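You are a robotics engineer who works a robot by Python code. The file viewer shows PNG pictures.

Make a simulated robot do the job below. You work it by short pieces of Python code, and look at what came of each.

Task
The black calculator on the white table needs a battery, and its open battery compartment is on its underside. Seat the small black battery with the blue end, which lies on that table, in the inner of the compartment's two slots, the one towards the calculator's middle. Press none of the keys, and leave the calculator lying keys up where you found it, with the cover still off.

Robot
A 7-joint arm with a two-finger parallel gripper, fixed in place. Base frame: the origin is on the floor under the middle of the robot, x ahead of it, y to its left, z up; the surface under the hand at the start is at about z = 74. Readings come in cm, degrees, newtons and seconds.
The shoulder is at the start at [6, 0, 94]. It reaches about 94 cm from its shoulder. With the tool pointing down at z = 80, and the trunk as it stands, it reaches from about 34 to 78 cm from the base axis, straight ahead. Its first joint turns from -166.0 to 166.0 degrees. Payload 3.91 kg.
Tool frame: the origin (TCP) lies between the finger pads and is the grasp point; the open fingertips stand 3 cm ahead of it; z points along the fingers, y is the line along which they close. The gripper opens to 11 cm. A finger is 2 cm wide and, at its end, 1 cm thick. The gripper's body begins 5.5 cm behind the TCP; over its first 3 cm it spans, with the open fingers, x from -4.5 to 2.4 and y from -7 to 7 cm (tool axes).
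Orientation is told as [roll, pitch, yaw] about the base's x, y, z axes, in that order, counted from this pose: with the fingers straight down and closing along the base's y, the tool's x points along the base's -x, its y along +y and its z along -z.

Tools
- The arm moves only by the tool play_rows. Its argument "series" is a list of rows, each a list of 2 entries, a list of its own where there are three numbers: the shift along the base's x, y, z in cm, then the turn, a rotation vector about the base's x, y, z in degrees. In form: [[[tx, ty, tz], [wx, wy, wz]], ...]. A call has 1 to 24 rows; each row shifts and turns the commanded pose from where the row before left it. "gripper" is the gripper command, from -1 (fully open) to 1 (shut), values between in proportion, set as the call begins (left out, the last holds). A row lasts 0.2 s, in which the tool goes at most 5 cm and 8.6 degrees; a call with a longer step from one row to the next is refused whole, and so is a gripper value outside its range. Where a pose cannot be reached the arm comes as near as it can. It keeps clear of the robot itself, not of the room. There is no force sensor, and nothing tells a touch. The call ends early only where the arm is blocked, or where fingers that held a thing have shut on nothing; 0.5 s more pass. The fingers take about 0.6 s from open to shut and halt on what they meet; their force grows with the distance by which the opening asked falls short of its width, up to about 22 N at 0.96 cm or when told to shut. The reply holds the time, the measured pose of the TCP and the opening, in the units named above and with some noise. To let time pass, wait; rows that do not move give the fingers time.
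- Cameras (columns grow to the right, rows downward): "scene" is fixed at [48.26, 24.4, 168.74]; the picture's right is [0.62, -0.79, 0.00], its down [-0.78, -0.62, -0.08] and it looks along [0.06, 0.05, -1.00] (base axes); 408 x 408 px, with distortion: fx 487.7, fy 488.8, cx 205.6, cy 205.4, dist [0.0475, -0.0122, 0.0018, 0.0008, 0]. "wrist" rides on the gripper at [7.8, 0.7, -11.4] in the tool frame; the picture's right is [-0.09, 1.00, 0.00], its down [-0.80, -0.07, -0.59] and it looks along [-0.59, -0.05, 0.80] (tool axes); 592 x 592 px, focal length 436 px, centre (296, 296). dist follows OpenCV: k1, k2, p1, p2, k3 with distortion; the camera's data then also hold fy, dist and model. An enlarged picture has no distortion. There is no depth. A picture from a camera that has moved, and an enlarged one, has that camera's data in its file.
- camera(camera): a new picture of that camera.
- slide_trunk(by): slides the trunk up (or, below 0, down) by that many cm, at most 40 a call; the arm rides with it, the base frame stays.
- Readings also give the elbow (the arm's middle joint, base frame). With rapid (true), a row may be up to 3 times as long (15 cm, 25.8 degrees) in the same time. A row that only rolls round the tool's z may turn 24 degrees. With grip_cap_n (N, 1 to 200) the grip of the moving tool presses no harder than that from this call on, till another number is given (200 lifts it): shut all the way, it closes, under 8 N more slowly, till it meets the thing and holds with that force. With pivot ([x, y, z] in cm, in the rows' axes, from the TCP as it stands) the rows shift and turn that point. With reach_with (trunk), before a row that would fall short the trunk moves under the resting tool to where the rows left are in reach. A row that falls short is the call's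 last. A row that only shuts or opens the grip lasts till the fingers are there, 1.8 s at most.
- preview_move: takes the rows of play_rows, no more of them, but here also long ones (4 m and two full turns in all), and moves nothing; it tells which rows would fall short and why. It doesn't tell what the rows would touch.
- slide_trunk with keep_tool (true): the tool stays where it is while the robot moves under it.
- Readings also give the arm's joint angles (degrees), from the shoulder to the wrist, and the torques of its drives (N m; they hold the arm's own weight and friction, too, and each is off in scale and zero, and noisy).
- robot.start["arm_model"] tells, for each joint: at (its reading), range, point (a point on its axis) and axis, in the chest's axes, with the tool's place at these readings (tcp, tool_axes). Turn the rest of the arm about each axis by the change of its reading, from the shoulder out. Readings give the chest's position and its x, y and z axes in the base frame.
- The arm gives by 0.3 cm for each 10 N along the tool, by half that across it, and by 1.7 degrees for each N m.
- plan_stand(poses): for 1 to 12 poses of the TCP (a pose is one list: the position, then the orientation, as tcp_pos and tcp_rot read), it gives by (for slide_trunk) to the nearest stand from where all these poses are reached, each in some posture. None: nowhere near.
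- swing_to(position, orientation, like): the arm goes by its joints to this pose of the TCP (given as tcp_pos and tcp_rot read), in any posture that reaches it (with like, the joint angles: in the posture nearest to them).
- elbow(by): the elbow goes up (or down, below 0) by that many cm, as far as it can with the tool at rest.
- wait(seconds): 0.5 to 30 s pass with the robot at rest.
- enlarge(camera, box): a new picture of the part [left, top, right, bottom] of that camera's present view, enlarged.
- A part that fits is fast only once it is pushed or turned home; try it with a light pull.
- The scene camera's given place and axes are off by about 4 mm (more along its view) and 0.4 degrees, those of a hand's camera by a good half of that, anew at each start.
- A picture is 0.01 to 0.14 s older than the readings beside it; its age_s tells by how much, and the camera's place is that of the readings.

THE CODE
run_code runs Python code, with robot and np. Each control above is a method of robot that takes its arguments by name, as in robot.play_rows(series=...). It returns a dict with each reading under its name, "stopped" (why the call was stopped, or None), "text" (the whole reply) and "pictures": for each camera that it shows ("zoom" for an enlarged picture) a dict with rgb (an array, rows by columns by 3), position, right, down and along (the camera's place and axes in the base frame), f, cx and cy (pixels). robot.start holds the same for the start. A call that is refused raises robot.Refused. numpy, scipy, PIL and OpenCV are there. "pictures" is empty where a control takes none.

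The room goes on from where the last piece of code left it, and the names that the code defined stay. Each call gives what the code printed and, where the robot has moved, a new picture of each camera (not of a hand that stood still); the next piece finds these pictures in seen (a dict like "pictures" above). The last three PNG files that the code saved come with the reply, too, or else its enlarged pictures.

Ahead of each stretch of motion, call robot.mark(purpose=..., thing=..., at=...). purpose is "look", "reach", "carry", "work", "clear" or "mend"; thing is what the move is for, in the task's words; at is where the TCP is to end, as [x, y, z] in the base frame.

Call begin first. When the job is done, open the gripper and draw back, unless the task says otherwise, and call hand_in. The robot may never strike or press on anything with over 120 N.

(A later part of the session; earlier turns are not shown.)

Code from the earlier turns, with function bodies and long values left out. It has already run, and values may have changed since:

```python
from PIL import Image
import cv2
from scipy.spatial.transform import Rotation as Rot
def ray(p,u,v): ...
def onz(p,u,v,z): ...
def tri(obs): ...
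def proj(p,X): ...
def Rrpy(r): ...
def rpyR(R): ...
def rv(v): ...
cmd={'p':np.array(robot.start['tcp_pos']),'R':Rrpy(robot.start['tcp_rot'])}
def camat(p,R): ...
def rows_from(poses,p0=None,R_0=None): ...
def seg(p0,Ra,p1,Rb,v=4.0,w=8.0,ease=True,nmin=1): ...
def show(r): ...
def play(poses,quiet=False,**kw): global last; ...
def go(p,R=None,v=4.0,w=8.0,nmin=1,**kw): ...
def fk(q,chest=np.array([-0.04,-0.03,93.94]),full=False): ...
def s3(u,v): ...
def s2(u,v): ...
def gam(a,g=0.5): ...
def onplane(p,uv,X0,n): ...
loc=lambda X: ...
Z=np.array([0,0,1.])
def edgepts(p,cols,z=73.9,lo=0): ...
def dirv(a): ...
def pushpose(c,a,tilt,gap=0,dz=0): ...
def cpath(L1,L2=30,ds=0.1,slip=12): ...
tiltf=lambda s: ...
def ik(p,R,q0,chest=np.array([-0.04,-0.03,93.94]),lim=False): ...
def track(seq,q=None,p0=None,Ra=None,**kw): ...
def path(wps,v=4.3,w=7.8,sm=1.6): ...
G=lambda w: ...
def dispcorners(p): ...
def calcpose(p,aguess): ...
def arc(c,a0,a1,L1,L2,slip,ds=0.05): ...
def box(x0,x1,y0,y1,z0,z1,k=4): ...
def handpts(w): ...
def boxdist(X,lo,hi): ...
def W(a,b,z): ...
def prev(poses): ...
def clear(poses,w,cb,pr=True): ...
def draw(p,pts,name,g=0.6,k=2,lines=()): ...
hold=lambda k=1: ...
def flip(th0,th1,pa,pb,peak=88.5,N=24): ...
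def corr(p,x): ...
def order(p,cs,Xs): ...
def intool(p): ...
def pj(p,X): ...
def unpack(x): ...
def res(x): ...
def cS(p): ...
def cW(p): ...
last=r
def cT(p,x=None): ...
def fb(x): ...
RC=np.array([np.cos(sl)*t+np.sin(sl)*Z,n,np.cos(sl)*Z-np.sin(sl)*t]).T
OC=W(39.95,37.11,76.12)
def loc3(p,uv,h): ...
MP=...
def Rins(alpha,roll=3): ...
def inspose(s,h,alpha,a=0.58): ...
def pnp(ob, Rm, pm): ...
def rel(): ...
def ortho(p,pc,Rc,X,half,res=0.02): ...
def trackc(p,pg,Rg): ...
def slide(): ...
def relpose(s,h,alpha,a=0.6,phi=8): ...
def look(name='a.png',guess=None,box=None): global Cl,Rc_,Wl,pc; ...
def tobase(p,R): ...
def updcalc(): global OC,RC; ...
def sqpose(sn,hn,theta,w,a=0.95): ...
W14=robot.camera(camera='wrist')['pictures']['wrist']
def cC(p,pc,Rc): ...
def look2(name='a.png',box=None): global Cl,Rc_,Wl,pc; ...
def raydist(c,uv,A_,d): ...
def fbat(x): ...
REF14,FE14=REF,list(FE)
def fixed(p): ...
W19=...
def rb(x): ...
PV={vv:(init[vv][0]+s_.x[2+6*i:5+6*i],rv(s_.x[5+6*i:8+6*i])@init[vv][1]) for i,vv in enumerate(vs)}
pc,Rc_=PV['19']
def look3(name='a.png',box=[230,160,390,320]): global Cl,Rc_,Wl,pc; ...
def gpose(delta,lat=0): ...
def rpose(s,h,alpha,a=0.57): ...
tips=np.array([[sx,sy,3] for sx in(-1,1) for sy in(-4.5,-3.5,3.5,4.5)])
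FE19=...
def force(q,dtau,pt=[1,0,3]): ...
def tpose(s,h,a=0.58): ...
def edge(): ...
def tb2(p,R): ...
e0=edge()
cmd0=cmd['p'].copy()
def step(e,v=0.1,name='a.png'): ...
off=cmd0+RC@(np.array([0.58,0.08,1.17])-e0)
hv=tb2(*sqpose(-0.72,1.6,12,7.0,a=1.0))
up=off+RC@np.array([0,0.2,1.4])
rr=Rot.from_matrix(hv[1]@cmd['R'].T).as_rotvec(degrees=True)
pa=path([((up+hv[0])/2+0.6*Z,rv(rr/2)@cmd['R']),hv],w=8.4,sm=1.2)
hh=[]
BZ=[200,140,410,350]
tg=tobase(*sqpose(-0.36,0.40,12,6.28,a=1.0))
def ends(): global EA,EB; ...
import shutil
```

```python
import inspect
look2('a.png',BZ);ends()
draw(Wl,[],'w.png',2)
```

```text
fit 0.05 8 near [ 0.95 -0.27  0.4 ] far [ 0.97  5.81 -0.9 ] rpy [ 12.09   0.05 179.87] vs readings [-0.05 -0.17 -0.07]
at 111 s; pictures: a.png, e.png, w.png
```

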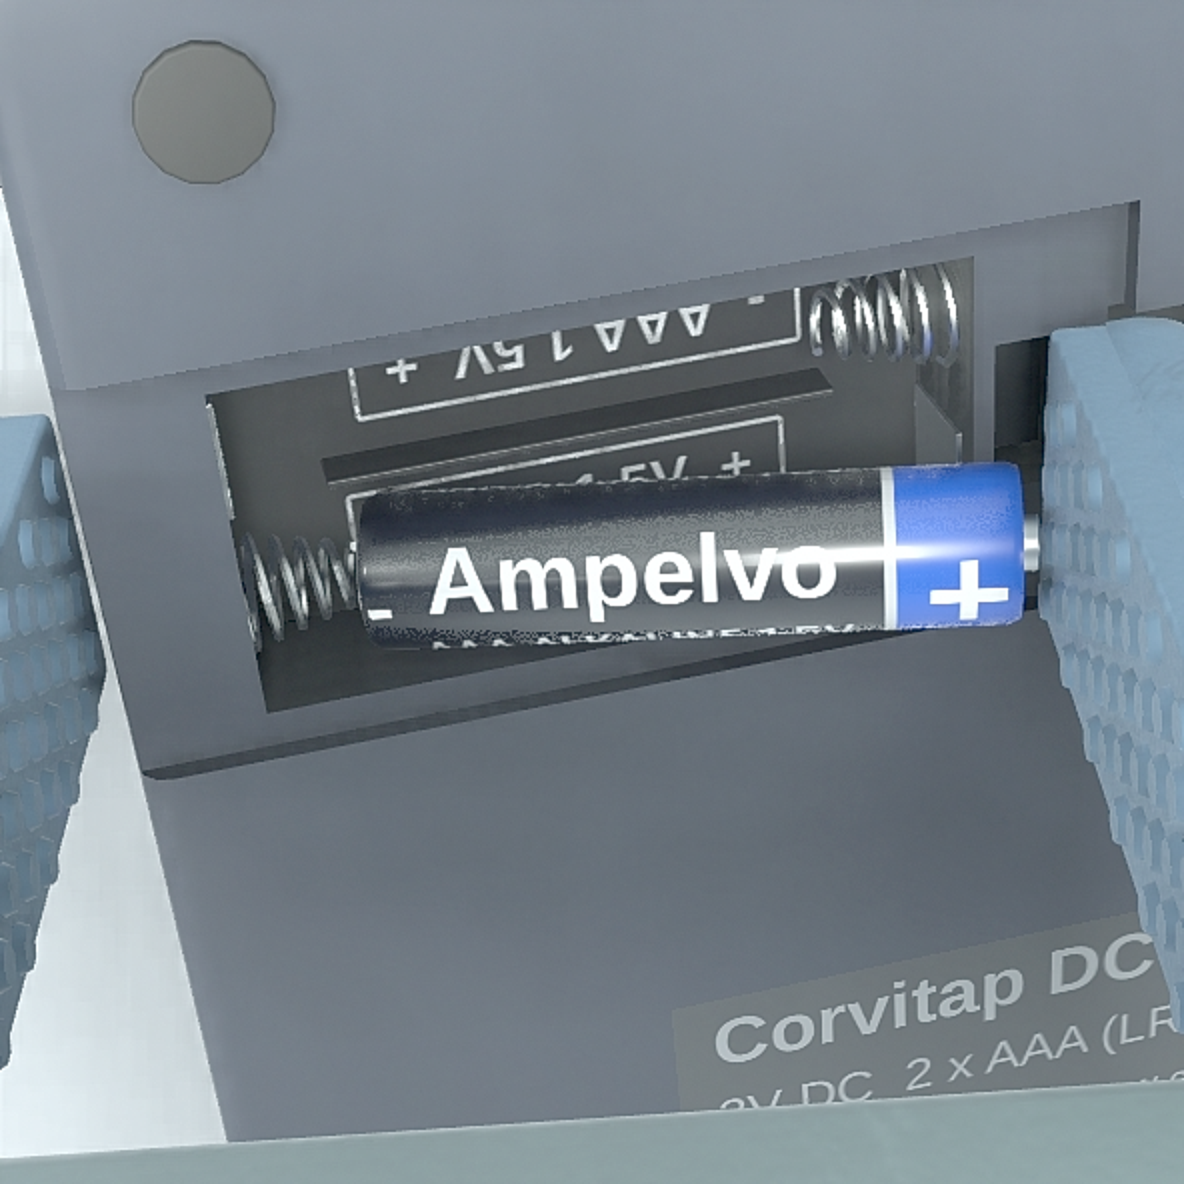

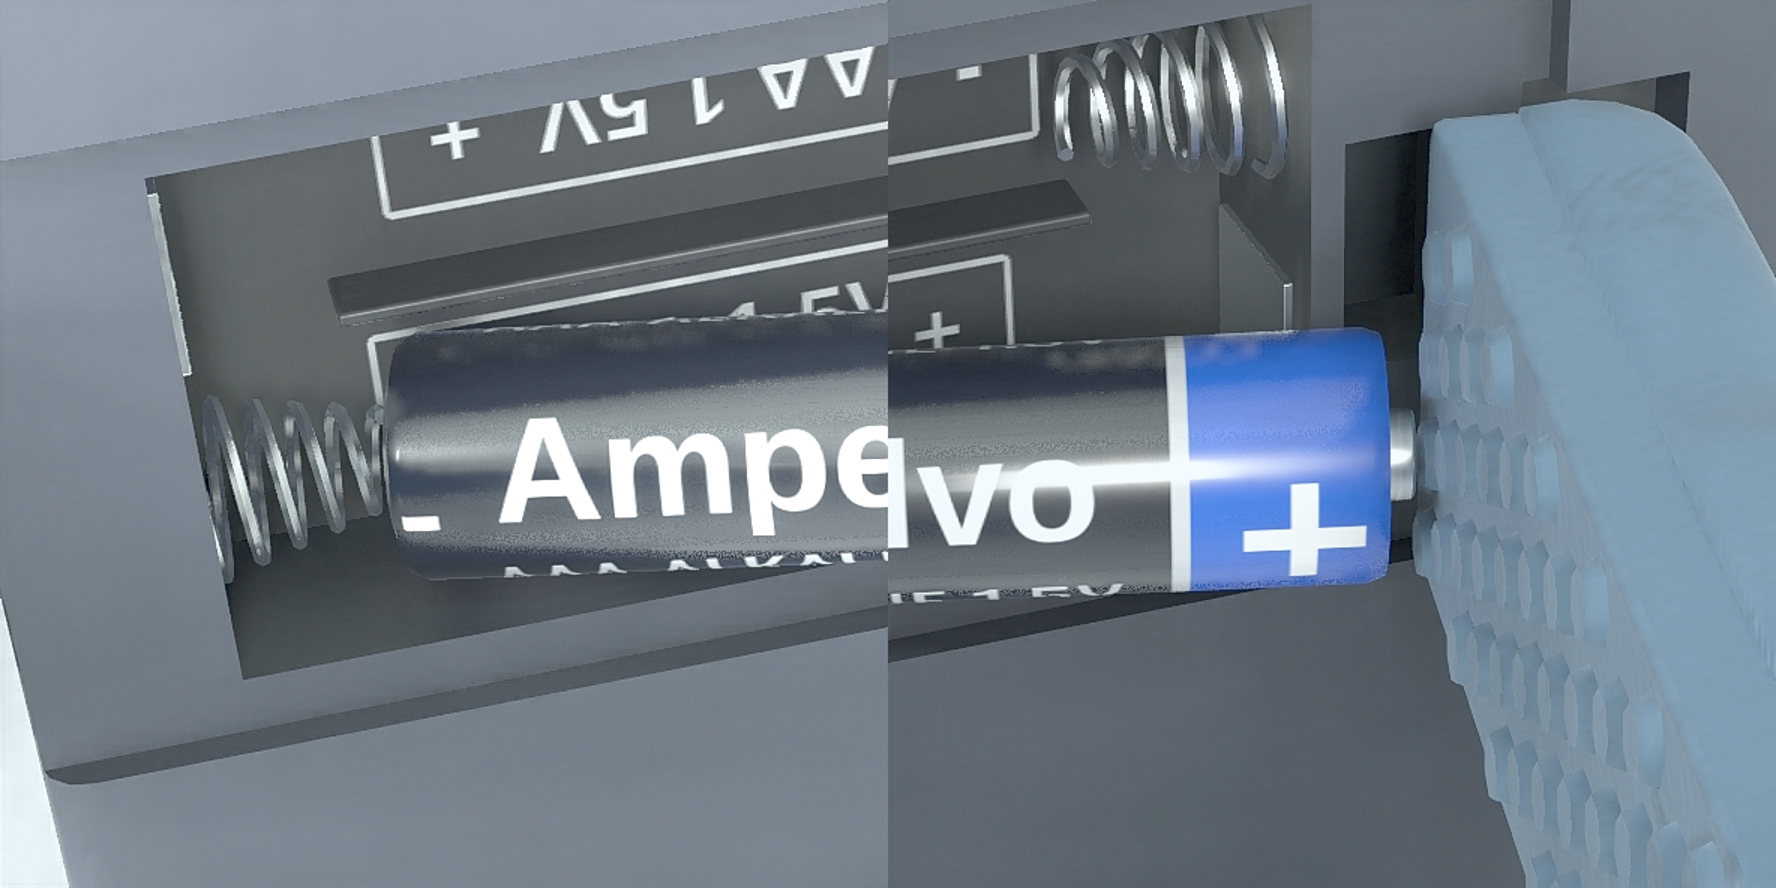

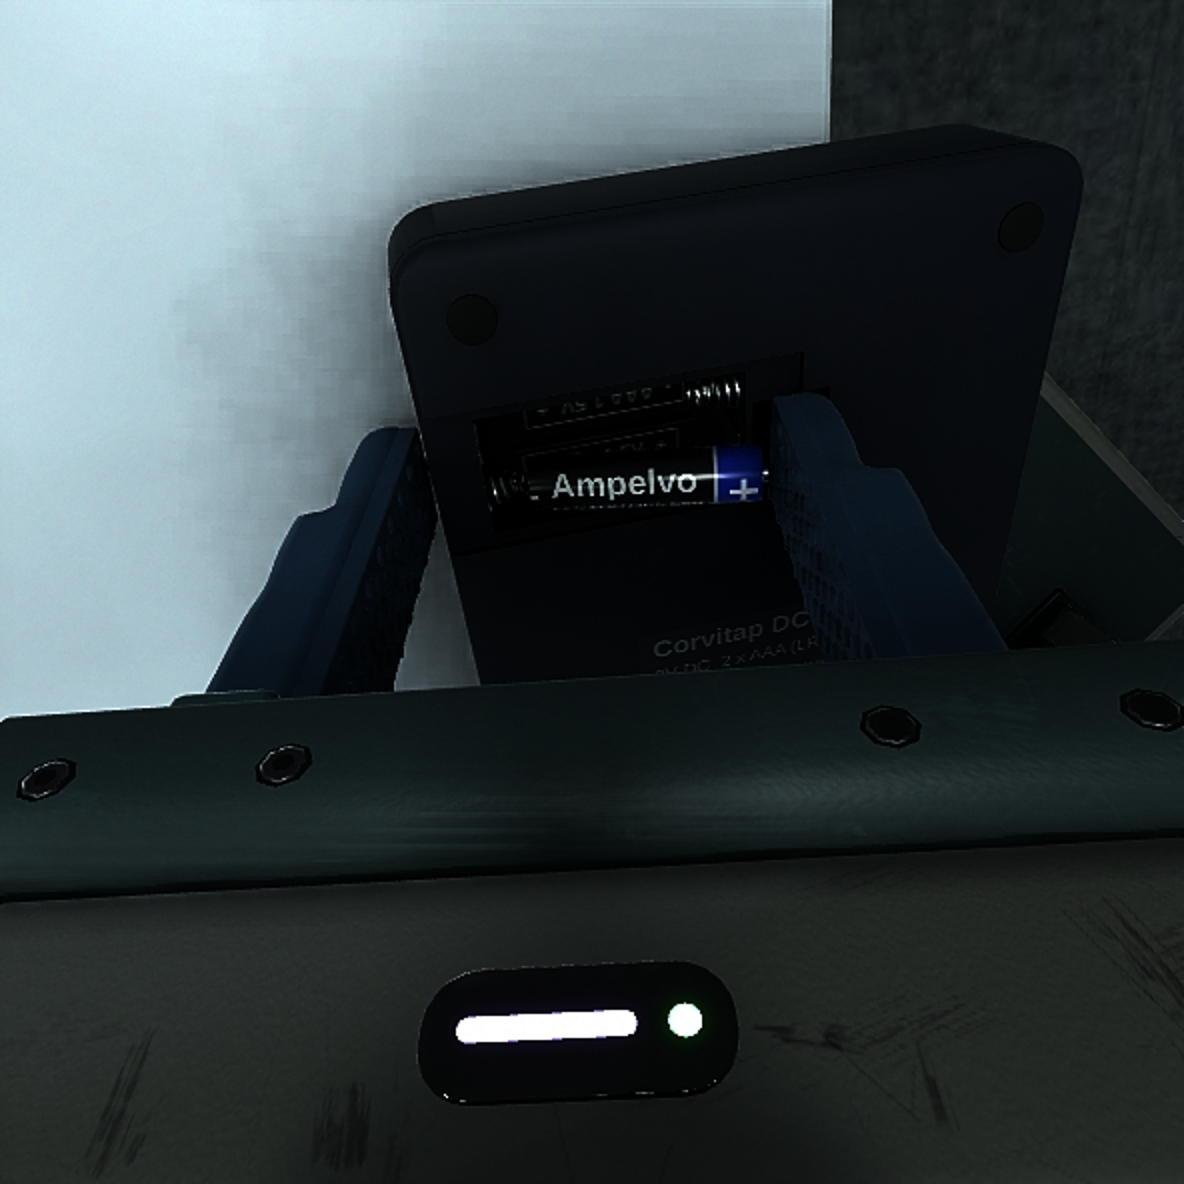

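```python
pn=pc+Rc_@[0,-0.10,0]
P,R=tobase(pn,Rc_)
robot.mark(purpose='work',thing='battery',at=[float(x) for x in P])
play([(P,R),(P,R)],gripper=G(5.80))
look2('a.png',BZ);ends();print(slide())
```

```text
t 111.2 pos [57.03, 0.57, 79.04] rot [11.7, 7.7, 135.4] w 5.91 stop None
  q [32.0, 51.3, 55.8, 100.4, 121.3, -68.8, 93.1] tau [-0.76, -19.54, 7.1, -5.48, -0.15, -0.31, -0.06]  cmd-meas [0.05 0.09 0.11]
fit 0.05 7 near [1.02 0.02 0.34] far [ 0.97  5.8  -0.89] rpy [  12.      0.03 -179.49] vs readings [-0.07 -0.02  0.01]
[[-0.24 -0.16]
 [-0.36 -0.15]]
at 111 s; pictures: scene, wrist, a.png, e.png
```

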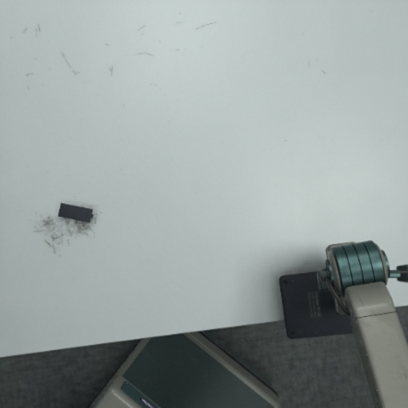

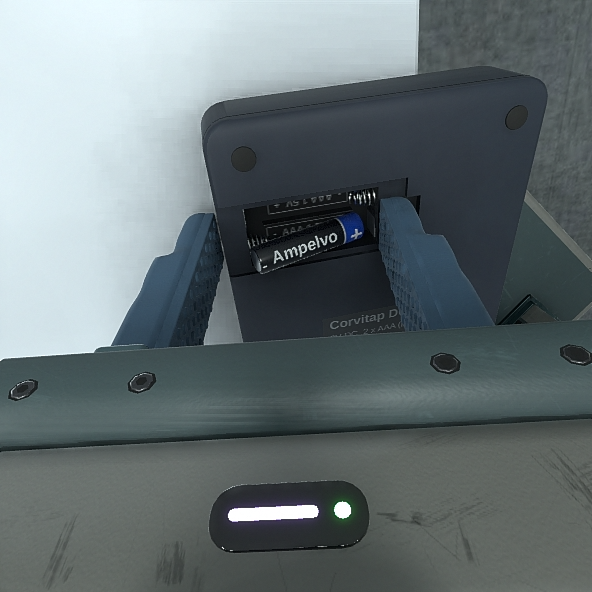

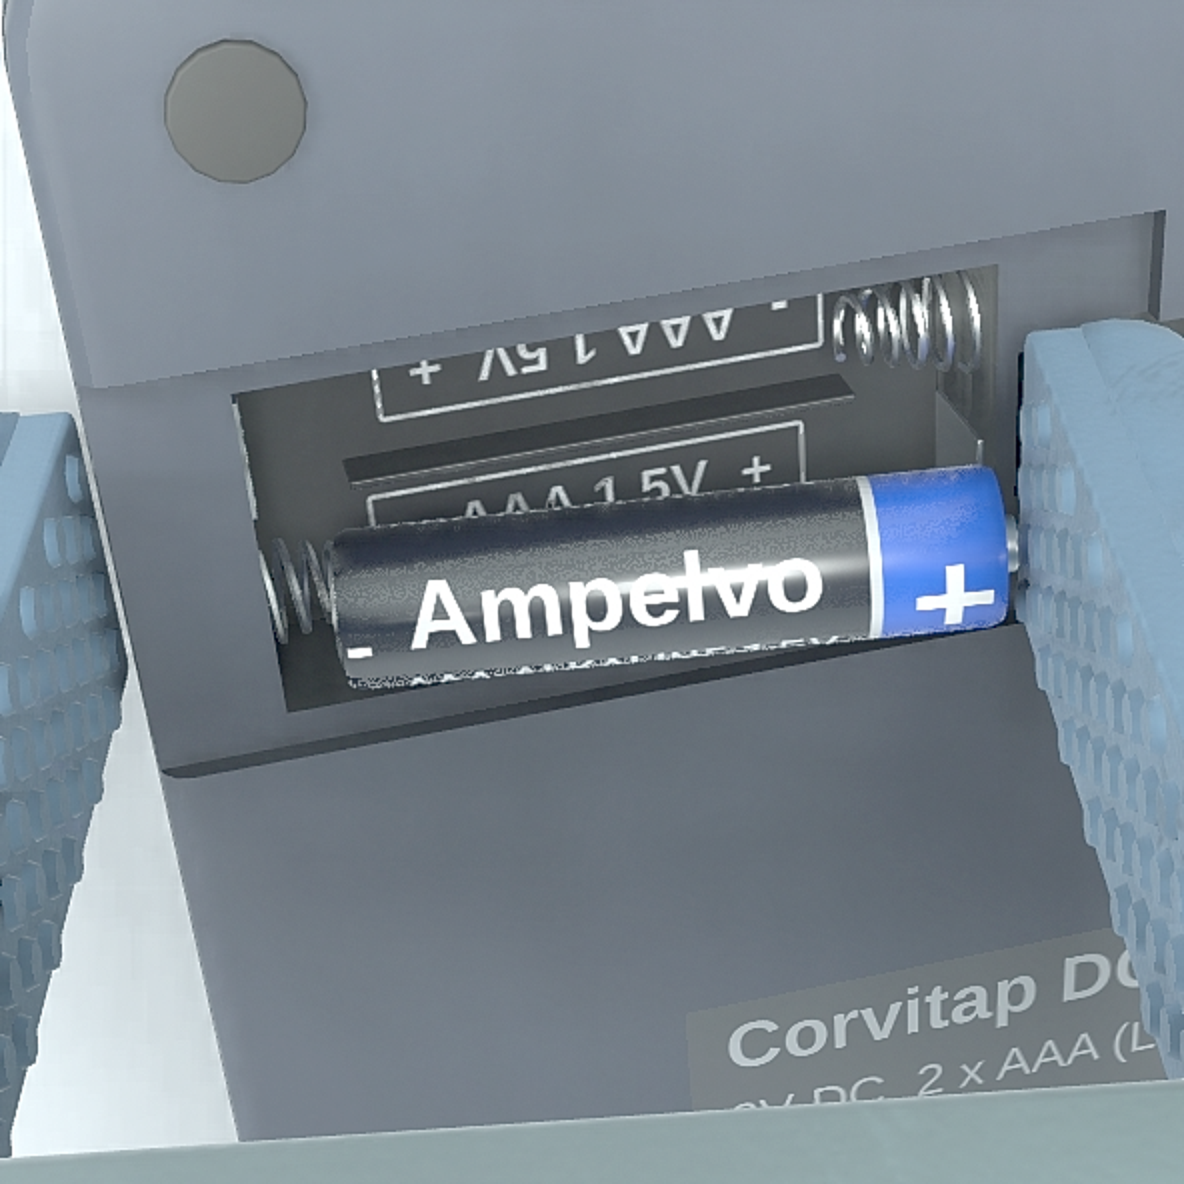

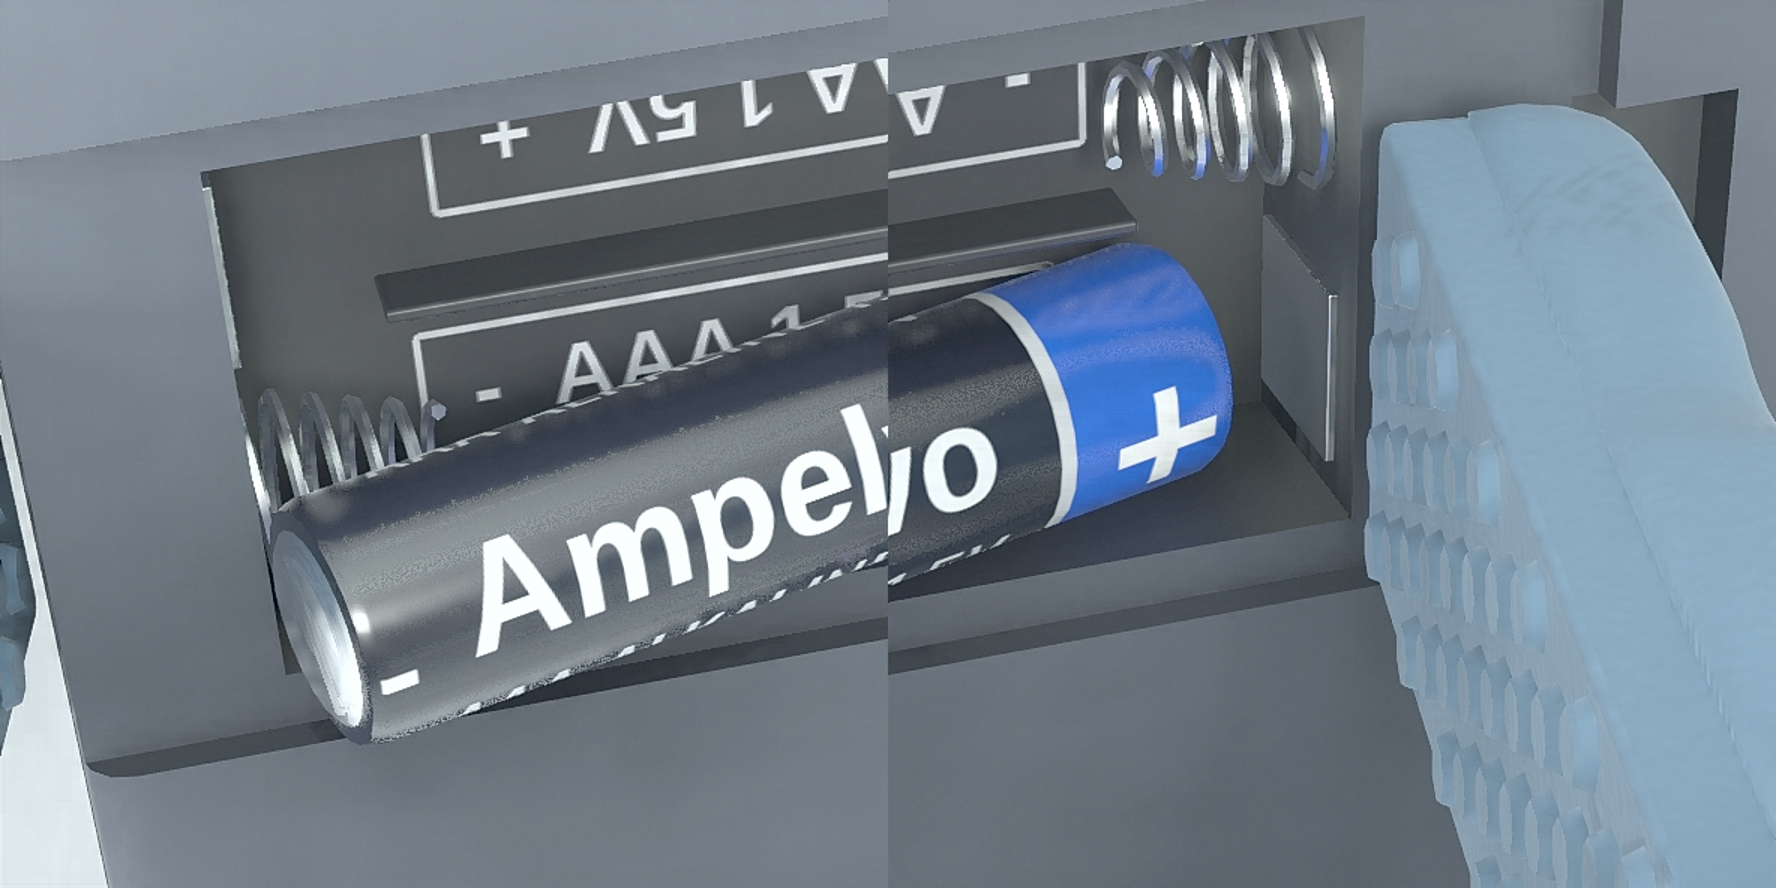

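```python
WH,CH=Wl,Cl;pcH,RcH=pc.copy(),Rc_.copy()
print({k:v for k,v in WH.items() if k!='rgb'});print({k:v for k,v in CH.items() if k!='rgb'})
r=robot.camera(camera='wrist');print(r['text'])
last_prev=last
if 'tcp_pos' in r: last=r
look2('a.png',BZ)
A=cv2.resize(WH['rgb'][140:350,200:410],(592,592),interpolation=cv2.INTER_CUBIC)
ims=[gam(x[170:400,90:560],.6) for x in (A,CH['rgb'],Cl['rgb'])]
Image.fromarray(np.vstack(ims)).resize((470*3,690*3),Image.BICUBIC).save('b.png')
```

```text
{'position': array([62.62, -2.73, 91.36]), 'right': array([-0.77, -0.61,  0.19]), 'down': array([-0.49,  0.75,  0.46]), 'along': array([-0.42,  0.26, -0.87]), 'f': 435.5, 'cx': 296.0, 'cy': 296.0, 'age_s': 0.101}
{'position': array([62.62, -2.72, 91.36]), 'right': array([-0.77, -0.61,  0.19]), 'down': array([-0.49,  0.75,  0.46]), 'along': array([-0.42,  0.26, -0.87]), 'f': 1227.6, 'cx': 270.6, 'cy': 439.8, 'age_s': 0.098}
taken
fit 0.04 6 near [1.03 0.08 0.36] far [ 0.96  5.86 -0.86] rpy [  11.87    0.1  -179.28] vs readings [-0.07  0.03  0.04]
at 111 s; pictures: a.png
```

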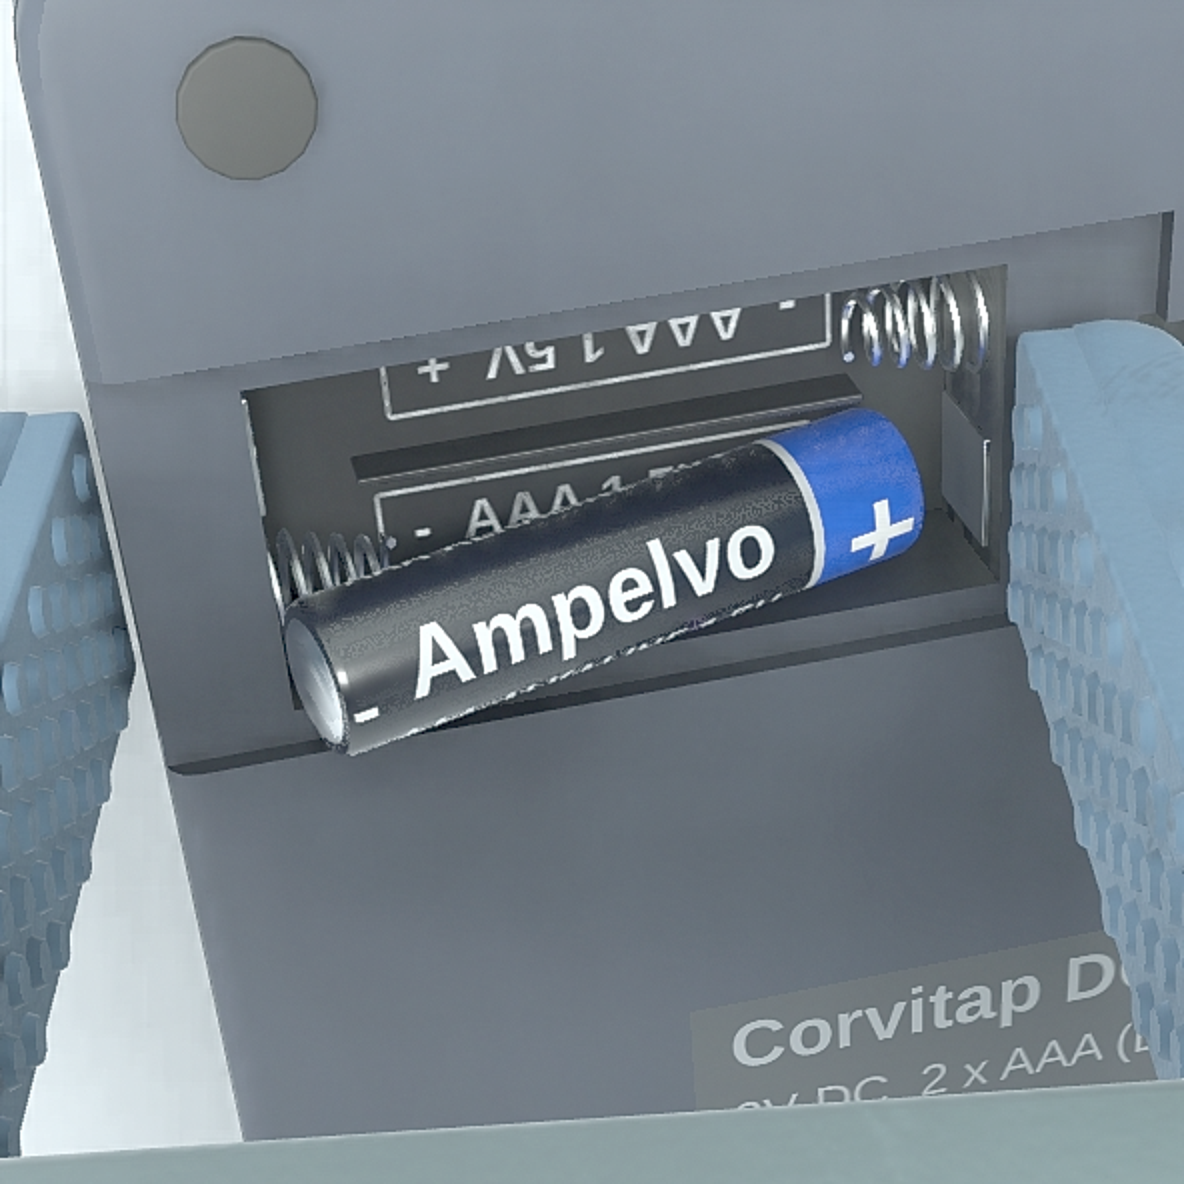

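```python
ims=[gam(x[230:360,105:235],.55) for x in (A,CH['rgb'],Cl['rgb'])]
ims2=[gam(x[205:335,420:550],.6) for x in (A,CH['rgb'],Cl['rgb'])]
Image.fromarray(np.vstack([np.hstack(ims),np.hstack(ims2)])).resize((1755,1170),Image.BICUBIC).save('b.png')
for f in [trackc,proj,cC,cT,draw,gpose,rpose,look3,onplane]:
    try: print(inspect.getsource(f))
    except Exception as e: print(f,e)
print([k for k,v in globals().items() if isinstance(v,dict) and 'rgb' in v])
```

```text
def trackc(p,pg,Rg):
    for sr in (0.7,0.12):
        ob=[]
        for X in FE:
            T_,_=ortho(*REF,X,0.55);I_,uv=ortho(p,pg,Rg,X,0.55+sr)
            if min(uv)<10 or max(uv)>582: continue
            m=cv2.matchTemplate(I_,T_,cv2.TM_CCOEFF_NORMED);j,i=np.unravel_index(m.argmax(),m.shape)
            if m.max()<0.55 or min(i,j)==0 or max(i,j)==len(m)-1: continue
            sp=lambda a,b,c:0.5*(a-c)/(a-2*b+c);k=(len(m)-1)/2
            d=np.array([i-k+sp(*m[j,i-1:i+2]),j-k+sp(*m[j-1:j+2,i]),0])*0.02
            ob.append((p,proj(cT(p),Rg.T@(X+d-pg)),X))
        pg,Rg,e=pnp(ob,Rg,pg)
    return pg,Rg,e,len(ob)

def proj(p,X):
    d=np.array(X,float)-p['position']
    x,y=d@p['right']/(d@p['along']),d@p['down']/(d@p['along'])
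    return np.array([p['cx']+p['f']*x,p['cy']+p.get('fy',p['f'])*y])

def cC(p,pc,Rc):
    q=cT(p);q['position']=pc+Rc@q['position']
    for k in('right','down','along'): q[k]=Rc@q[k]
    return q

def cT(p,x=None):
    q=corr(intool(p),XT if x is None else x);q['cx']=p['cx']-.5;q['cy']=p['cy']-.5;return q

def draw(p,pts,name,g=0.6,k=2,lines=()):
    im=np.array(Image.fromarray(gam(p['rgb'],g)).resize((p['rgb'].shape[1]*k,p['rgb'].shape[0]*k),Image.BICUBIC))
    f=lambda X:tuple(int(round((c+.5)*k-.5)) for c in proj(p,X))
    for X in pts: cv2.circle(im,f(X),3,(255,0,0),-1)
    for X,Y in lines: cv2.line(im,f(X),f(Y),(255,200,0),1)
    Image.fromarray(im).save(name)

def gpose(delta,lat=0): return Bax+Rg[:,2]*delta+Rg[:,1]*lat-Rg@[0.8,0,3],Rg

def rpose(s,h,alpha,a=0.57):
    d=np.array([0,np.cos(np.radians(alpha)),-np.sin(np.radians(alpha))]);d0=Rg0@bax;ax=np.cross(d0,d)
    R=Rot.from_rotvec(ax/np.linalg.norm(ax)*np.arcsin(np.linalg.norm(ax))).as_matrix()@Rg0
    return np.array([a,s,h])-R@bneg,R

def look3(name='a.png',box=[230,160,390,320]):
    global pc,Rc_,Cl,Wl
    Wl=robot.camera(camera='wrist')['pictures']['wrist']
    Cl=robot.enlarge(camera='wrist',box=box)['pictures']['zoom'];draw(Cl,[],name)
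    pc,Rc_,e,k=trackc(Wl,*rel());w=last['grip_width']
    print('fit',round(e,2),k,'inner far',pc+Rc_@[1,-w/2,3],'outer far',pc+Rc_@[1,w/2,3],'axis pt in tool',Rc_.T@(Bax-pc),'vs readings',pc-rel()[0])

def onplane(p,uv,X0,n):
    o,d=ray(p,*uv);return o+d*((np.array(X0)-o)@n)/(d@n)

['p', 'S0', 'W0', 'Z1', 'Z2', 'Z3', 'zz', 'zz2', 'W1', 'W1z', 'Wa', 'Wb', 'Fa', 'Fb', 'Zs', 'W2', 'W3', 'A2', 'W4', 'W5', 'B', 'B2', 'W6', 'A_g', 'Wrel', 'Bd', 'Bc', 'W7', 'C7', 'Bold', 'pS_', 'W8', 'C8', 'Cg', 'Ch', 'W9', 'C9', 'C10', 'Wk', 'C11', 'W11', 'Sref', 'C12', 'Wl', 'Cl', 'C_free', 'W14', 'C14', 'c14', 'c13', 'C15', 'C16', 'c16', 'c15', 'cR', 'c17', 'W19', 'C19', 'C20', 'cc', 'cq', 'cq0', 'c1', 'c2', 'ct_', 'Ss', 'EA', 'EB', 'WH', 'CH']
at 111 s; pictures: b.png
```

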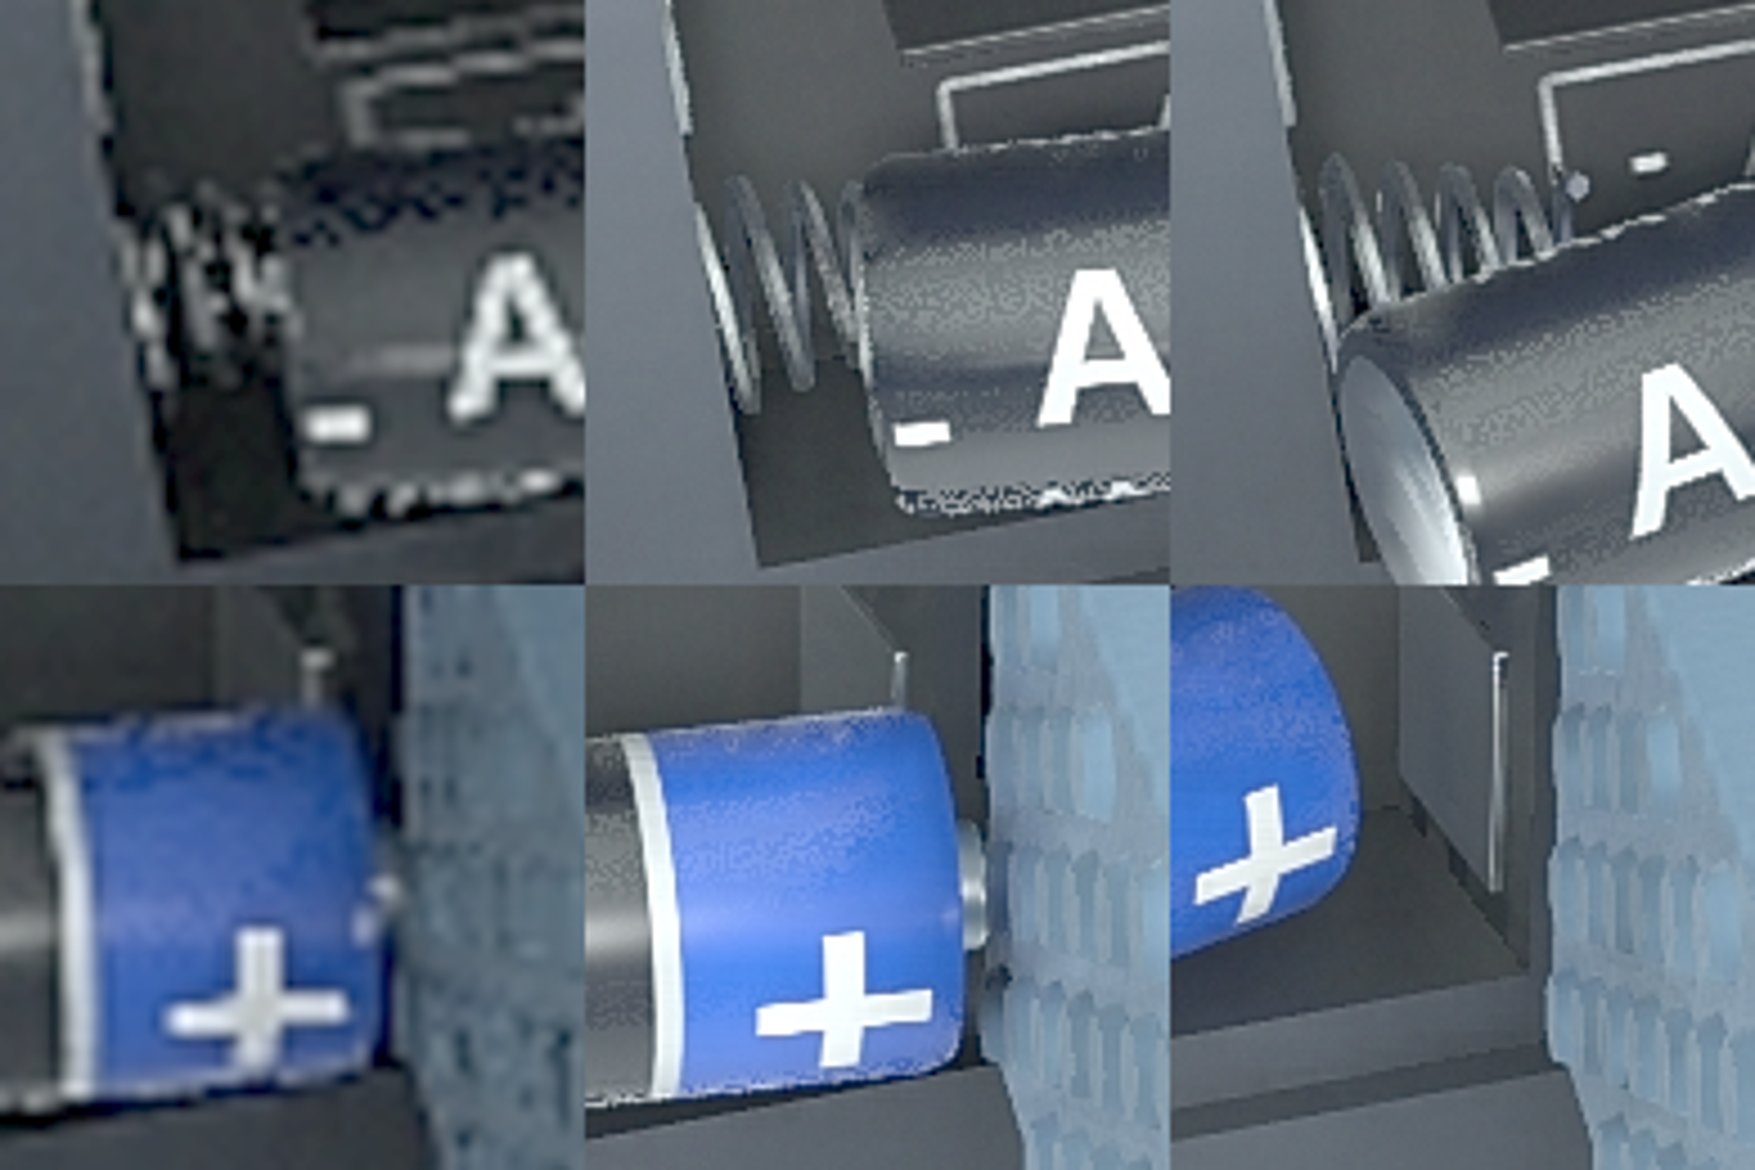

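```python
from scipy.optimize import least_squares
cH=cC(CH,pcH,RcH);cN=cC(Cl,pc,Rc_)
def axpt(c,u,v,a): return onplane(c,((u+.5)/2-.5,(v+.5)/2-.5),[a,0,0],np.array([1.,0,0]))
for a in (0.52,0.57,0.62):
    m=axpt(cH,338,610,a);p_=axpt(cH,1018,542,a);d=m-p_;print('mid',a,m,p_,np.linalg.norm(d),np.degrees(np.arctan2(-d[2],d[1])))
    m=axpt(cN,316,680,a);p_=axpt(cN,882,483,a);d=m-p_;print('now',a,m,p_,np.linalg.norm(d),np.degrees(np.arctan2(-d[2],d[1])))
def batlines(nub,d,L=4.45,r=0.515):
    d=d/np.linalg.norm(d);e1=np.cross(d,[0,0,1]);e1/=np.linalg.norm(e1);e2=np.cross(e1,d);ls=[]
    for (l,rr) in [(0,.18),(.1,r),(L,r)]:
        P_=[nub+d*l+rr*(np.cos(x)*e1+np.sin(x)*e2) for x in np.linspace(0,2*np.pi,37)];ls+=list(zip(P_[:-1],P_[1:]))
    return ls
m=axpt(cH,338,610,.55);p_=axpt(cH,1018,542,.55);draw(cH,[],'a.png',lines=batlines(p_,m-p_))
m=axpt(cN,316,680,.55);p_=axpt(cN,882,483,.55);d=(m-p_)/np.linalg.norm(m-p_);draw(cN,[],'b.png',lines=batlines(m-4.45*d,d))
```

```text
mid 0.52 [ 0.52  4.43 -0.31] [ 0.52 -0.03  0.37] 4.514942444198197 8.723407972045385
now 0.52 [0.52 4.75 0.55] [ 0.52  0.58 -0.75] 4.363343001108115 -17.40170869482316
mid 0.57 [ 0.57  4.44 -0.23] [0.57 0.   0.46] 4.486758028729806 8.723407972045397
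now 0.57 [0.57 4.75 0.64] [ 0.57  0.61 -0.66] 4.3360358853166225 -17.401708694823135
mid 0.62 [ 0.62  4.44 -0.14] [0.62 0.04 0.54] 4.458573613261417 8.723407972045425
now 0.62 [0.62 4.75 0.72] [ 0.62  0.64 -0.57] 4.308728769525133 -17.401708694823153
at 111 s; pictures: a.png, b.png
```

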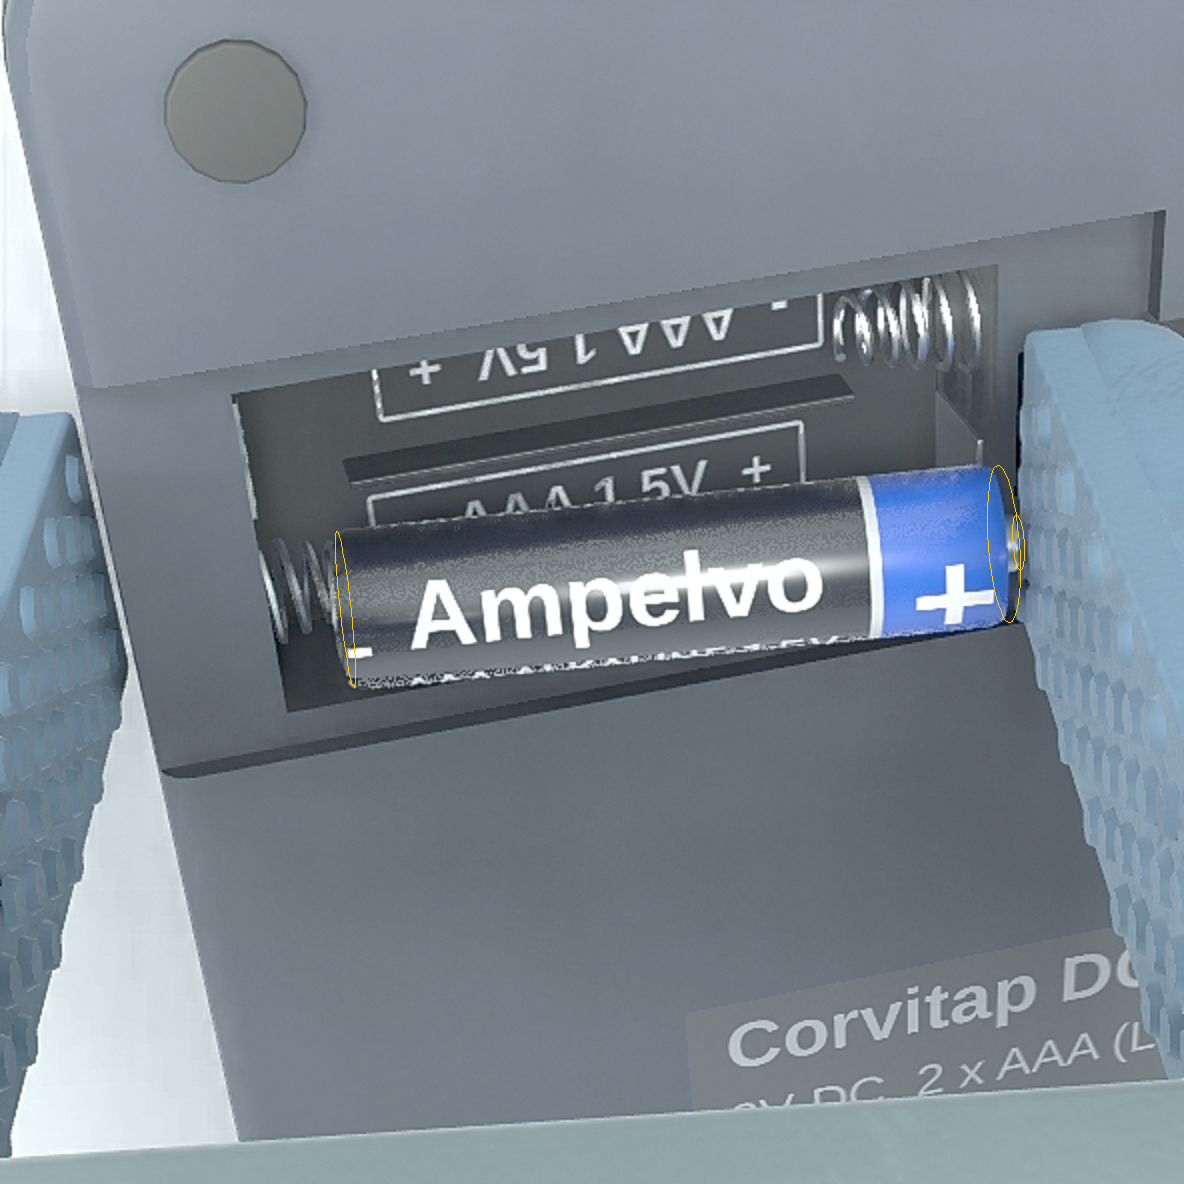

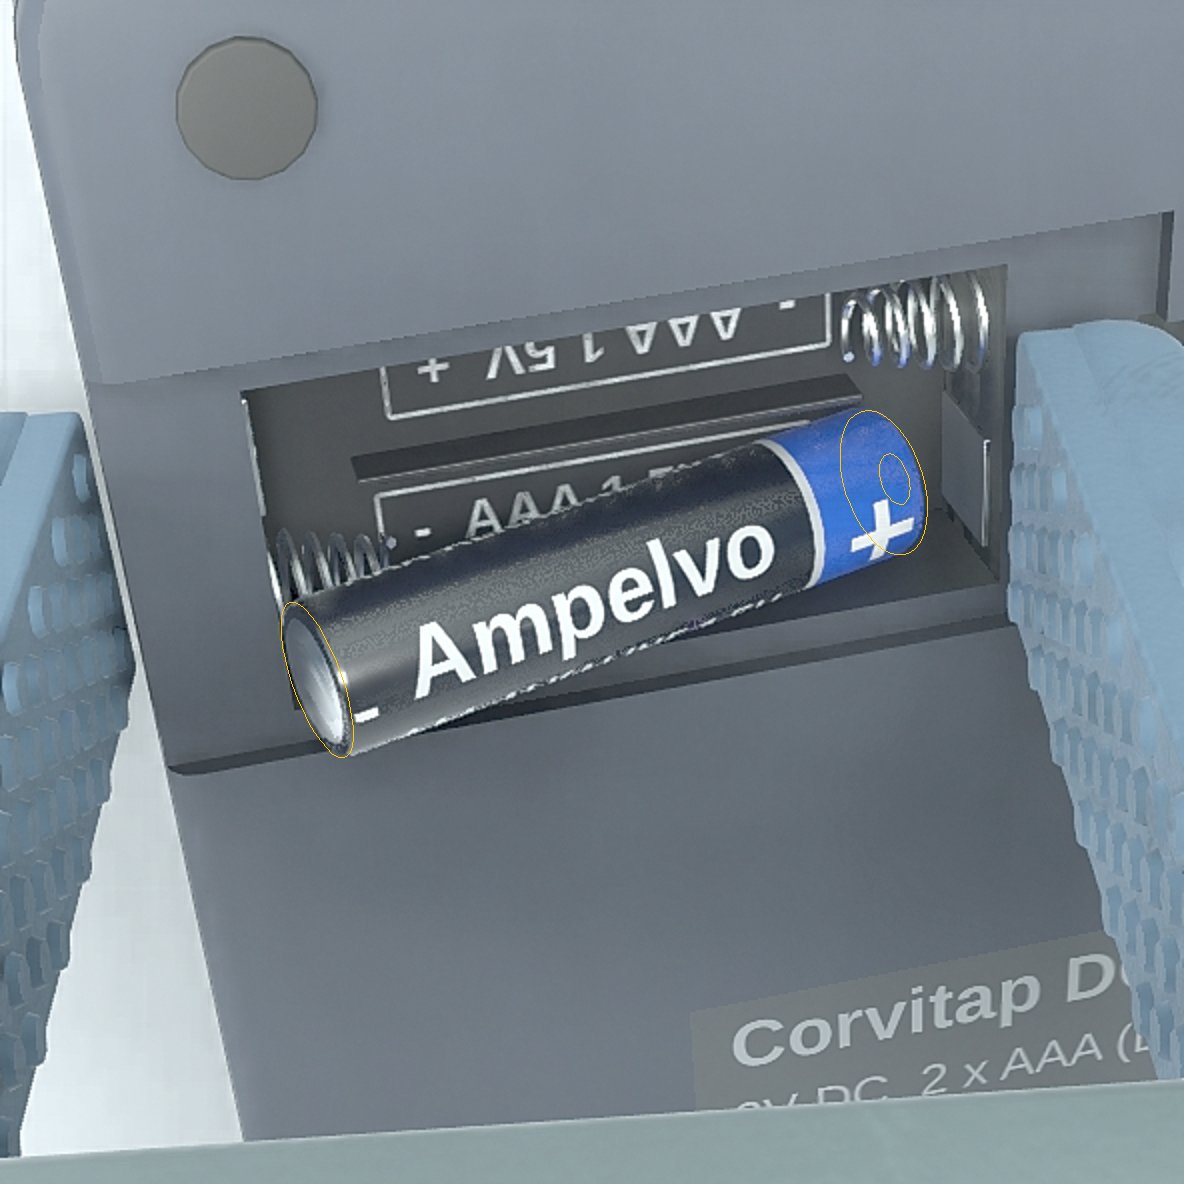

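```python
def bandpts(pic,x0,x1,y0,y1):
    im=pic['rgb'].astype(float);out=[]
    for y in range(y0,y1):
        row=im[y,x0:x1,0]; i=row.argmax()
        if i<4 or i>len(row)-6: continue
        # edge between white band and blue (red channel falls)
        lo=np.median(row[i+4:i+7]);th=(row[i]+lo)/2
        if row[i]-lo<25: continue
        j=i
        while row[j+1]>th: j+=1
        out.append((x0+j+(row[j]-th)/(row[j]-row[j+1]),y))
    return np.array(out)
def fitbat(c,pts,top,bot,x0):
    def res(x):
        C0=x[:3];al,ya=np.radians(x[3:5]);d=np.array([np.sin(ya)*np.cos(al),np.cos(ya)*np.cos(al),-np.sin(al)]);r=[]
        for (u,v) in pts:
            o,q=ray(c,u,v);q=q/np.linalg.norm(q);oo=o-C0;op=oo-d*(oo@d);qp=q-d*(q@d)
            A_,B_,C_=qp@qp,op@qp,op@op-.515**2;t_=(-B_-np.sqrt(max(B_*B_-A_*C_,1e-6)))/A_;r.append((oo+t_*q)@d)
        for (u,v) in top+bot:
            o,q=ray(c,u/2-.25,v/2-.25);m=np.cross(q,d);m/=np.linalg.norm(m);r.append(abs((o-C0)@m)-.515)
        r.append((x[0]-x0[0])*3)
        return np.array(r)
    s=least_squares(res,x0,loss='soft_l1',f_scale=.004);x=s.x;al,ya=np.radians(x[3:5]);d=np.array([np.sin(ya)*np.cos(al),np.cos(ya)*np.cos(al),-np.sin(al)])
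    print(x,'minus end',x[:3]+d*3.55,'nub',x[:3]-d*.9,'rms',np.std(res(x)[:-5]).round(4),len(pts),res(x)[-5:])
bp=bandpts(CH,422,452,243,316);fitbat(cH,bp,[(400,524),(960,467)],[(400,684),(960,629)],np.array([.6,.9,.35,10,0.]))
bn=bandpts(Cl,378,420,226,290);fitbat(cN,bn,[(330,590),(800,429)],[(400,740),(860,570)],np.array([.54,1.3,-.45,-17,0.]))
print({k:globals()[k] for k in ('theta','th','TH') if k in globals()})
r=robot.wait(seconds=0.5);last=r;print(r['text'])
```

```text
[ 0.6   0.98  0.37 10.64 -0.98] minus end [ 0.54  4.47 -0.28] nub [0.62 0.1  0.54] rms 0.009 58 [0.   0.01 0.01 0.   0.  ]
[ 0.54  1.31 -0.52 -9.41 -5.2 ] minus end [0.22 4.8  0.06] nub [ 0.62  0.43 -0.67] rms 0.1659 43 [0.   0.   0.05 0.01 0.  ]
{'TH': 173.5}
clock: 112.0
tcp_pos: [57.03, 0.57, 79.05]
tcp_rot: [11.7, 7.7, 135.4]
grip_width: 5.81
joint angles: [32.0, 51.2, 55.8, 100.4, 121.4, -68.8, 93.1]
joint torques: [-0.41, -19.92, 7.14, -5.12, -0.22, -0.35, -0.03]
elbow: [34.13, -13.52, 115.92]
trunk travel left (down, up): [-38.5, 22.5]
chest position: [-0.1, 0.03, 93.99]
chest axes: [[1.0, 0.0, -0.0001], [0.0, 1.0, 0.0], [0.0001, 0.0, 1.0]]
at 112 s; pictures: scene, wrist
```

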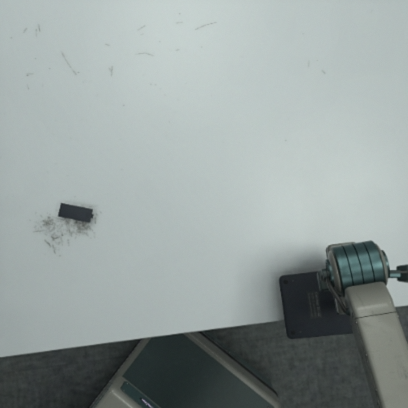

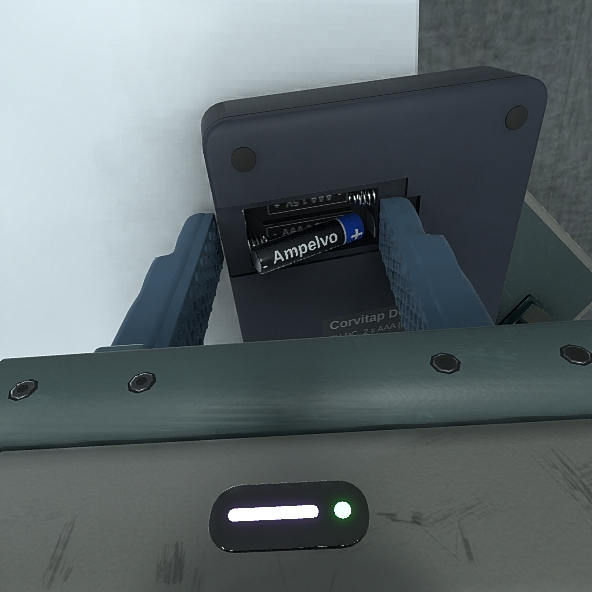

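```python
import linecache
look2('a.png',BZ);V23=(Cl,pc.copy(),Rc_.copy());updcalc()
dB=np.array([0,np.cos(np.radians(16.5)),np.sin(np.radians(16.5))]);Bax=np.array([0.53,4.45,0.45])
Rg=rv(12*dB)@Rrpy([0,1,270])
hv=tobase(*gpose(-0.85,-0.08))
robot.mark(purpose='mend',thing='battery',at=[float(x) for x in hv[0]])
r=play(path([(cmd['p']+RC@np.array([0,0.2,0.35]),cmd['R'],0.5),(cmd['p']+RC@np.array([0,0.5,2.2]),cmd['R'],1.3)],sm=1),quiet=True)
rr=Rot.from_matrix(hv[1]@cmd['R'].T).as_rotvec(degrees=True)
pa=path([((cmd['p']+hv[0])/2+0.4*Z,rv(rr/2)@cmd['R']),hv],w=8.4,sm=1.2)
r=play(pa,gripper=G(1.5))
REF=(W19,)+PV['19'];FE=FE19
look3()
```

```text
fit 0.05 6 near [1.04 0.12 0.34] far [ 0.98  5.81 -0.85] rpy [  11.81    0.1  -179.34] vs readings [-0.06  0.02  0.03]
calc rot change [-0.04  0.06 -0.62]
OC [39.53 36.89 76.24]
t 116.2 pos [57.01, 0.64, 80.73] rot [-3.9, 1.2, -131.9] w 1.54 stop None
  q [47.6, 64.7, 77.0, 100.9, 117.6, -72.6, -2.3] tau [-1.01, -19.5, 9.48, -4.21, 0.03, -0.05, 0.01]  cmd-meas [ 0.13 -0.02 -0.02]
fit 0.08 9 inner far [-0.18  4.61  1.53] outer far [1.33 4.7  1.23] axis pt in tool [0.78 0.12 3.92] vs readings [ 0.06 -0.01 -0.06]
at 116 s; pictures: scene, wrist, a.png
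```

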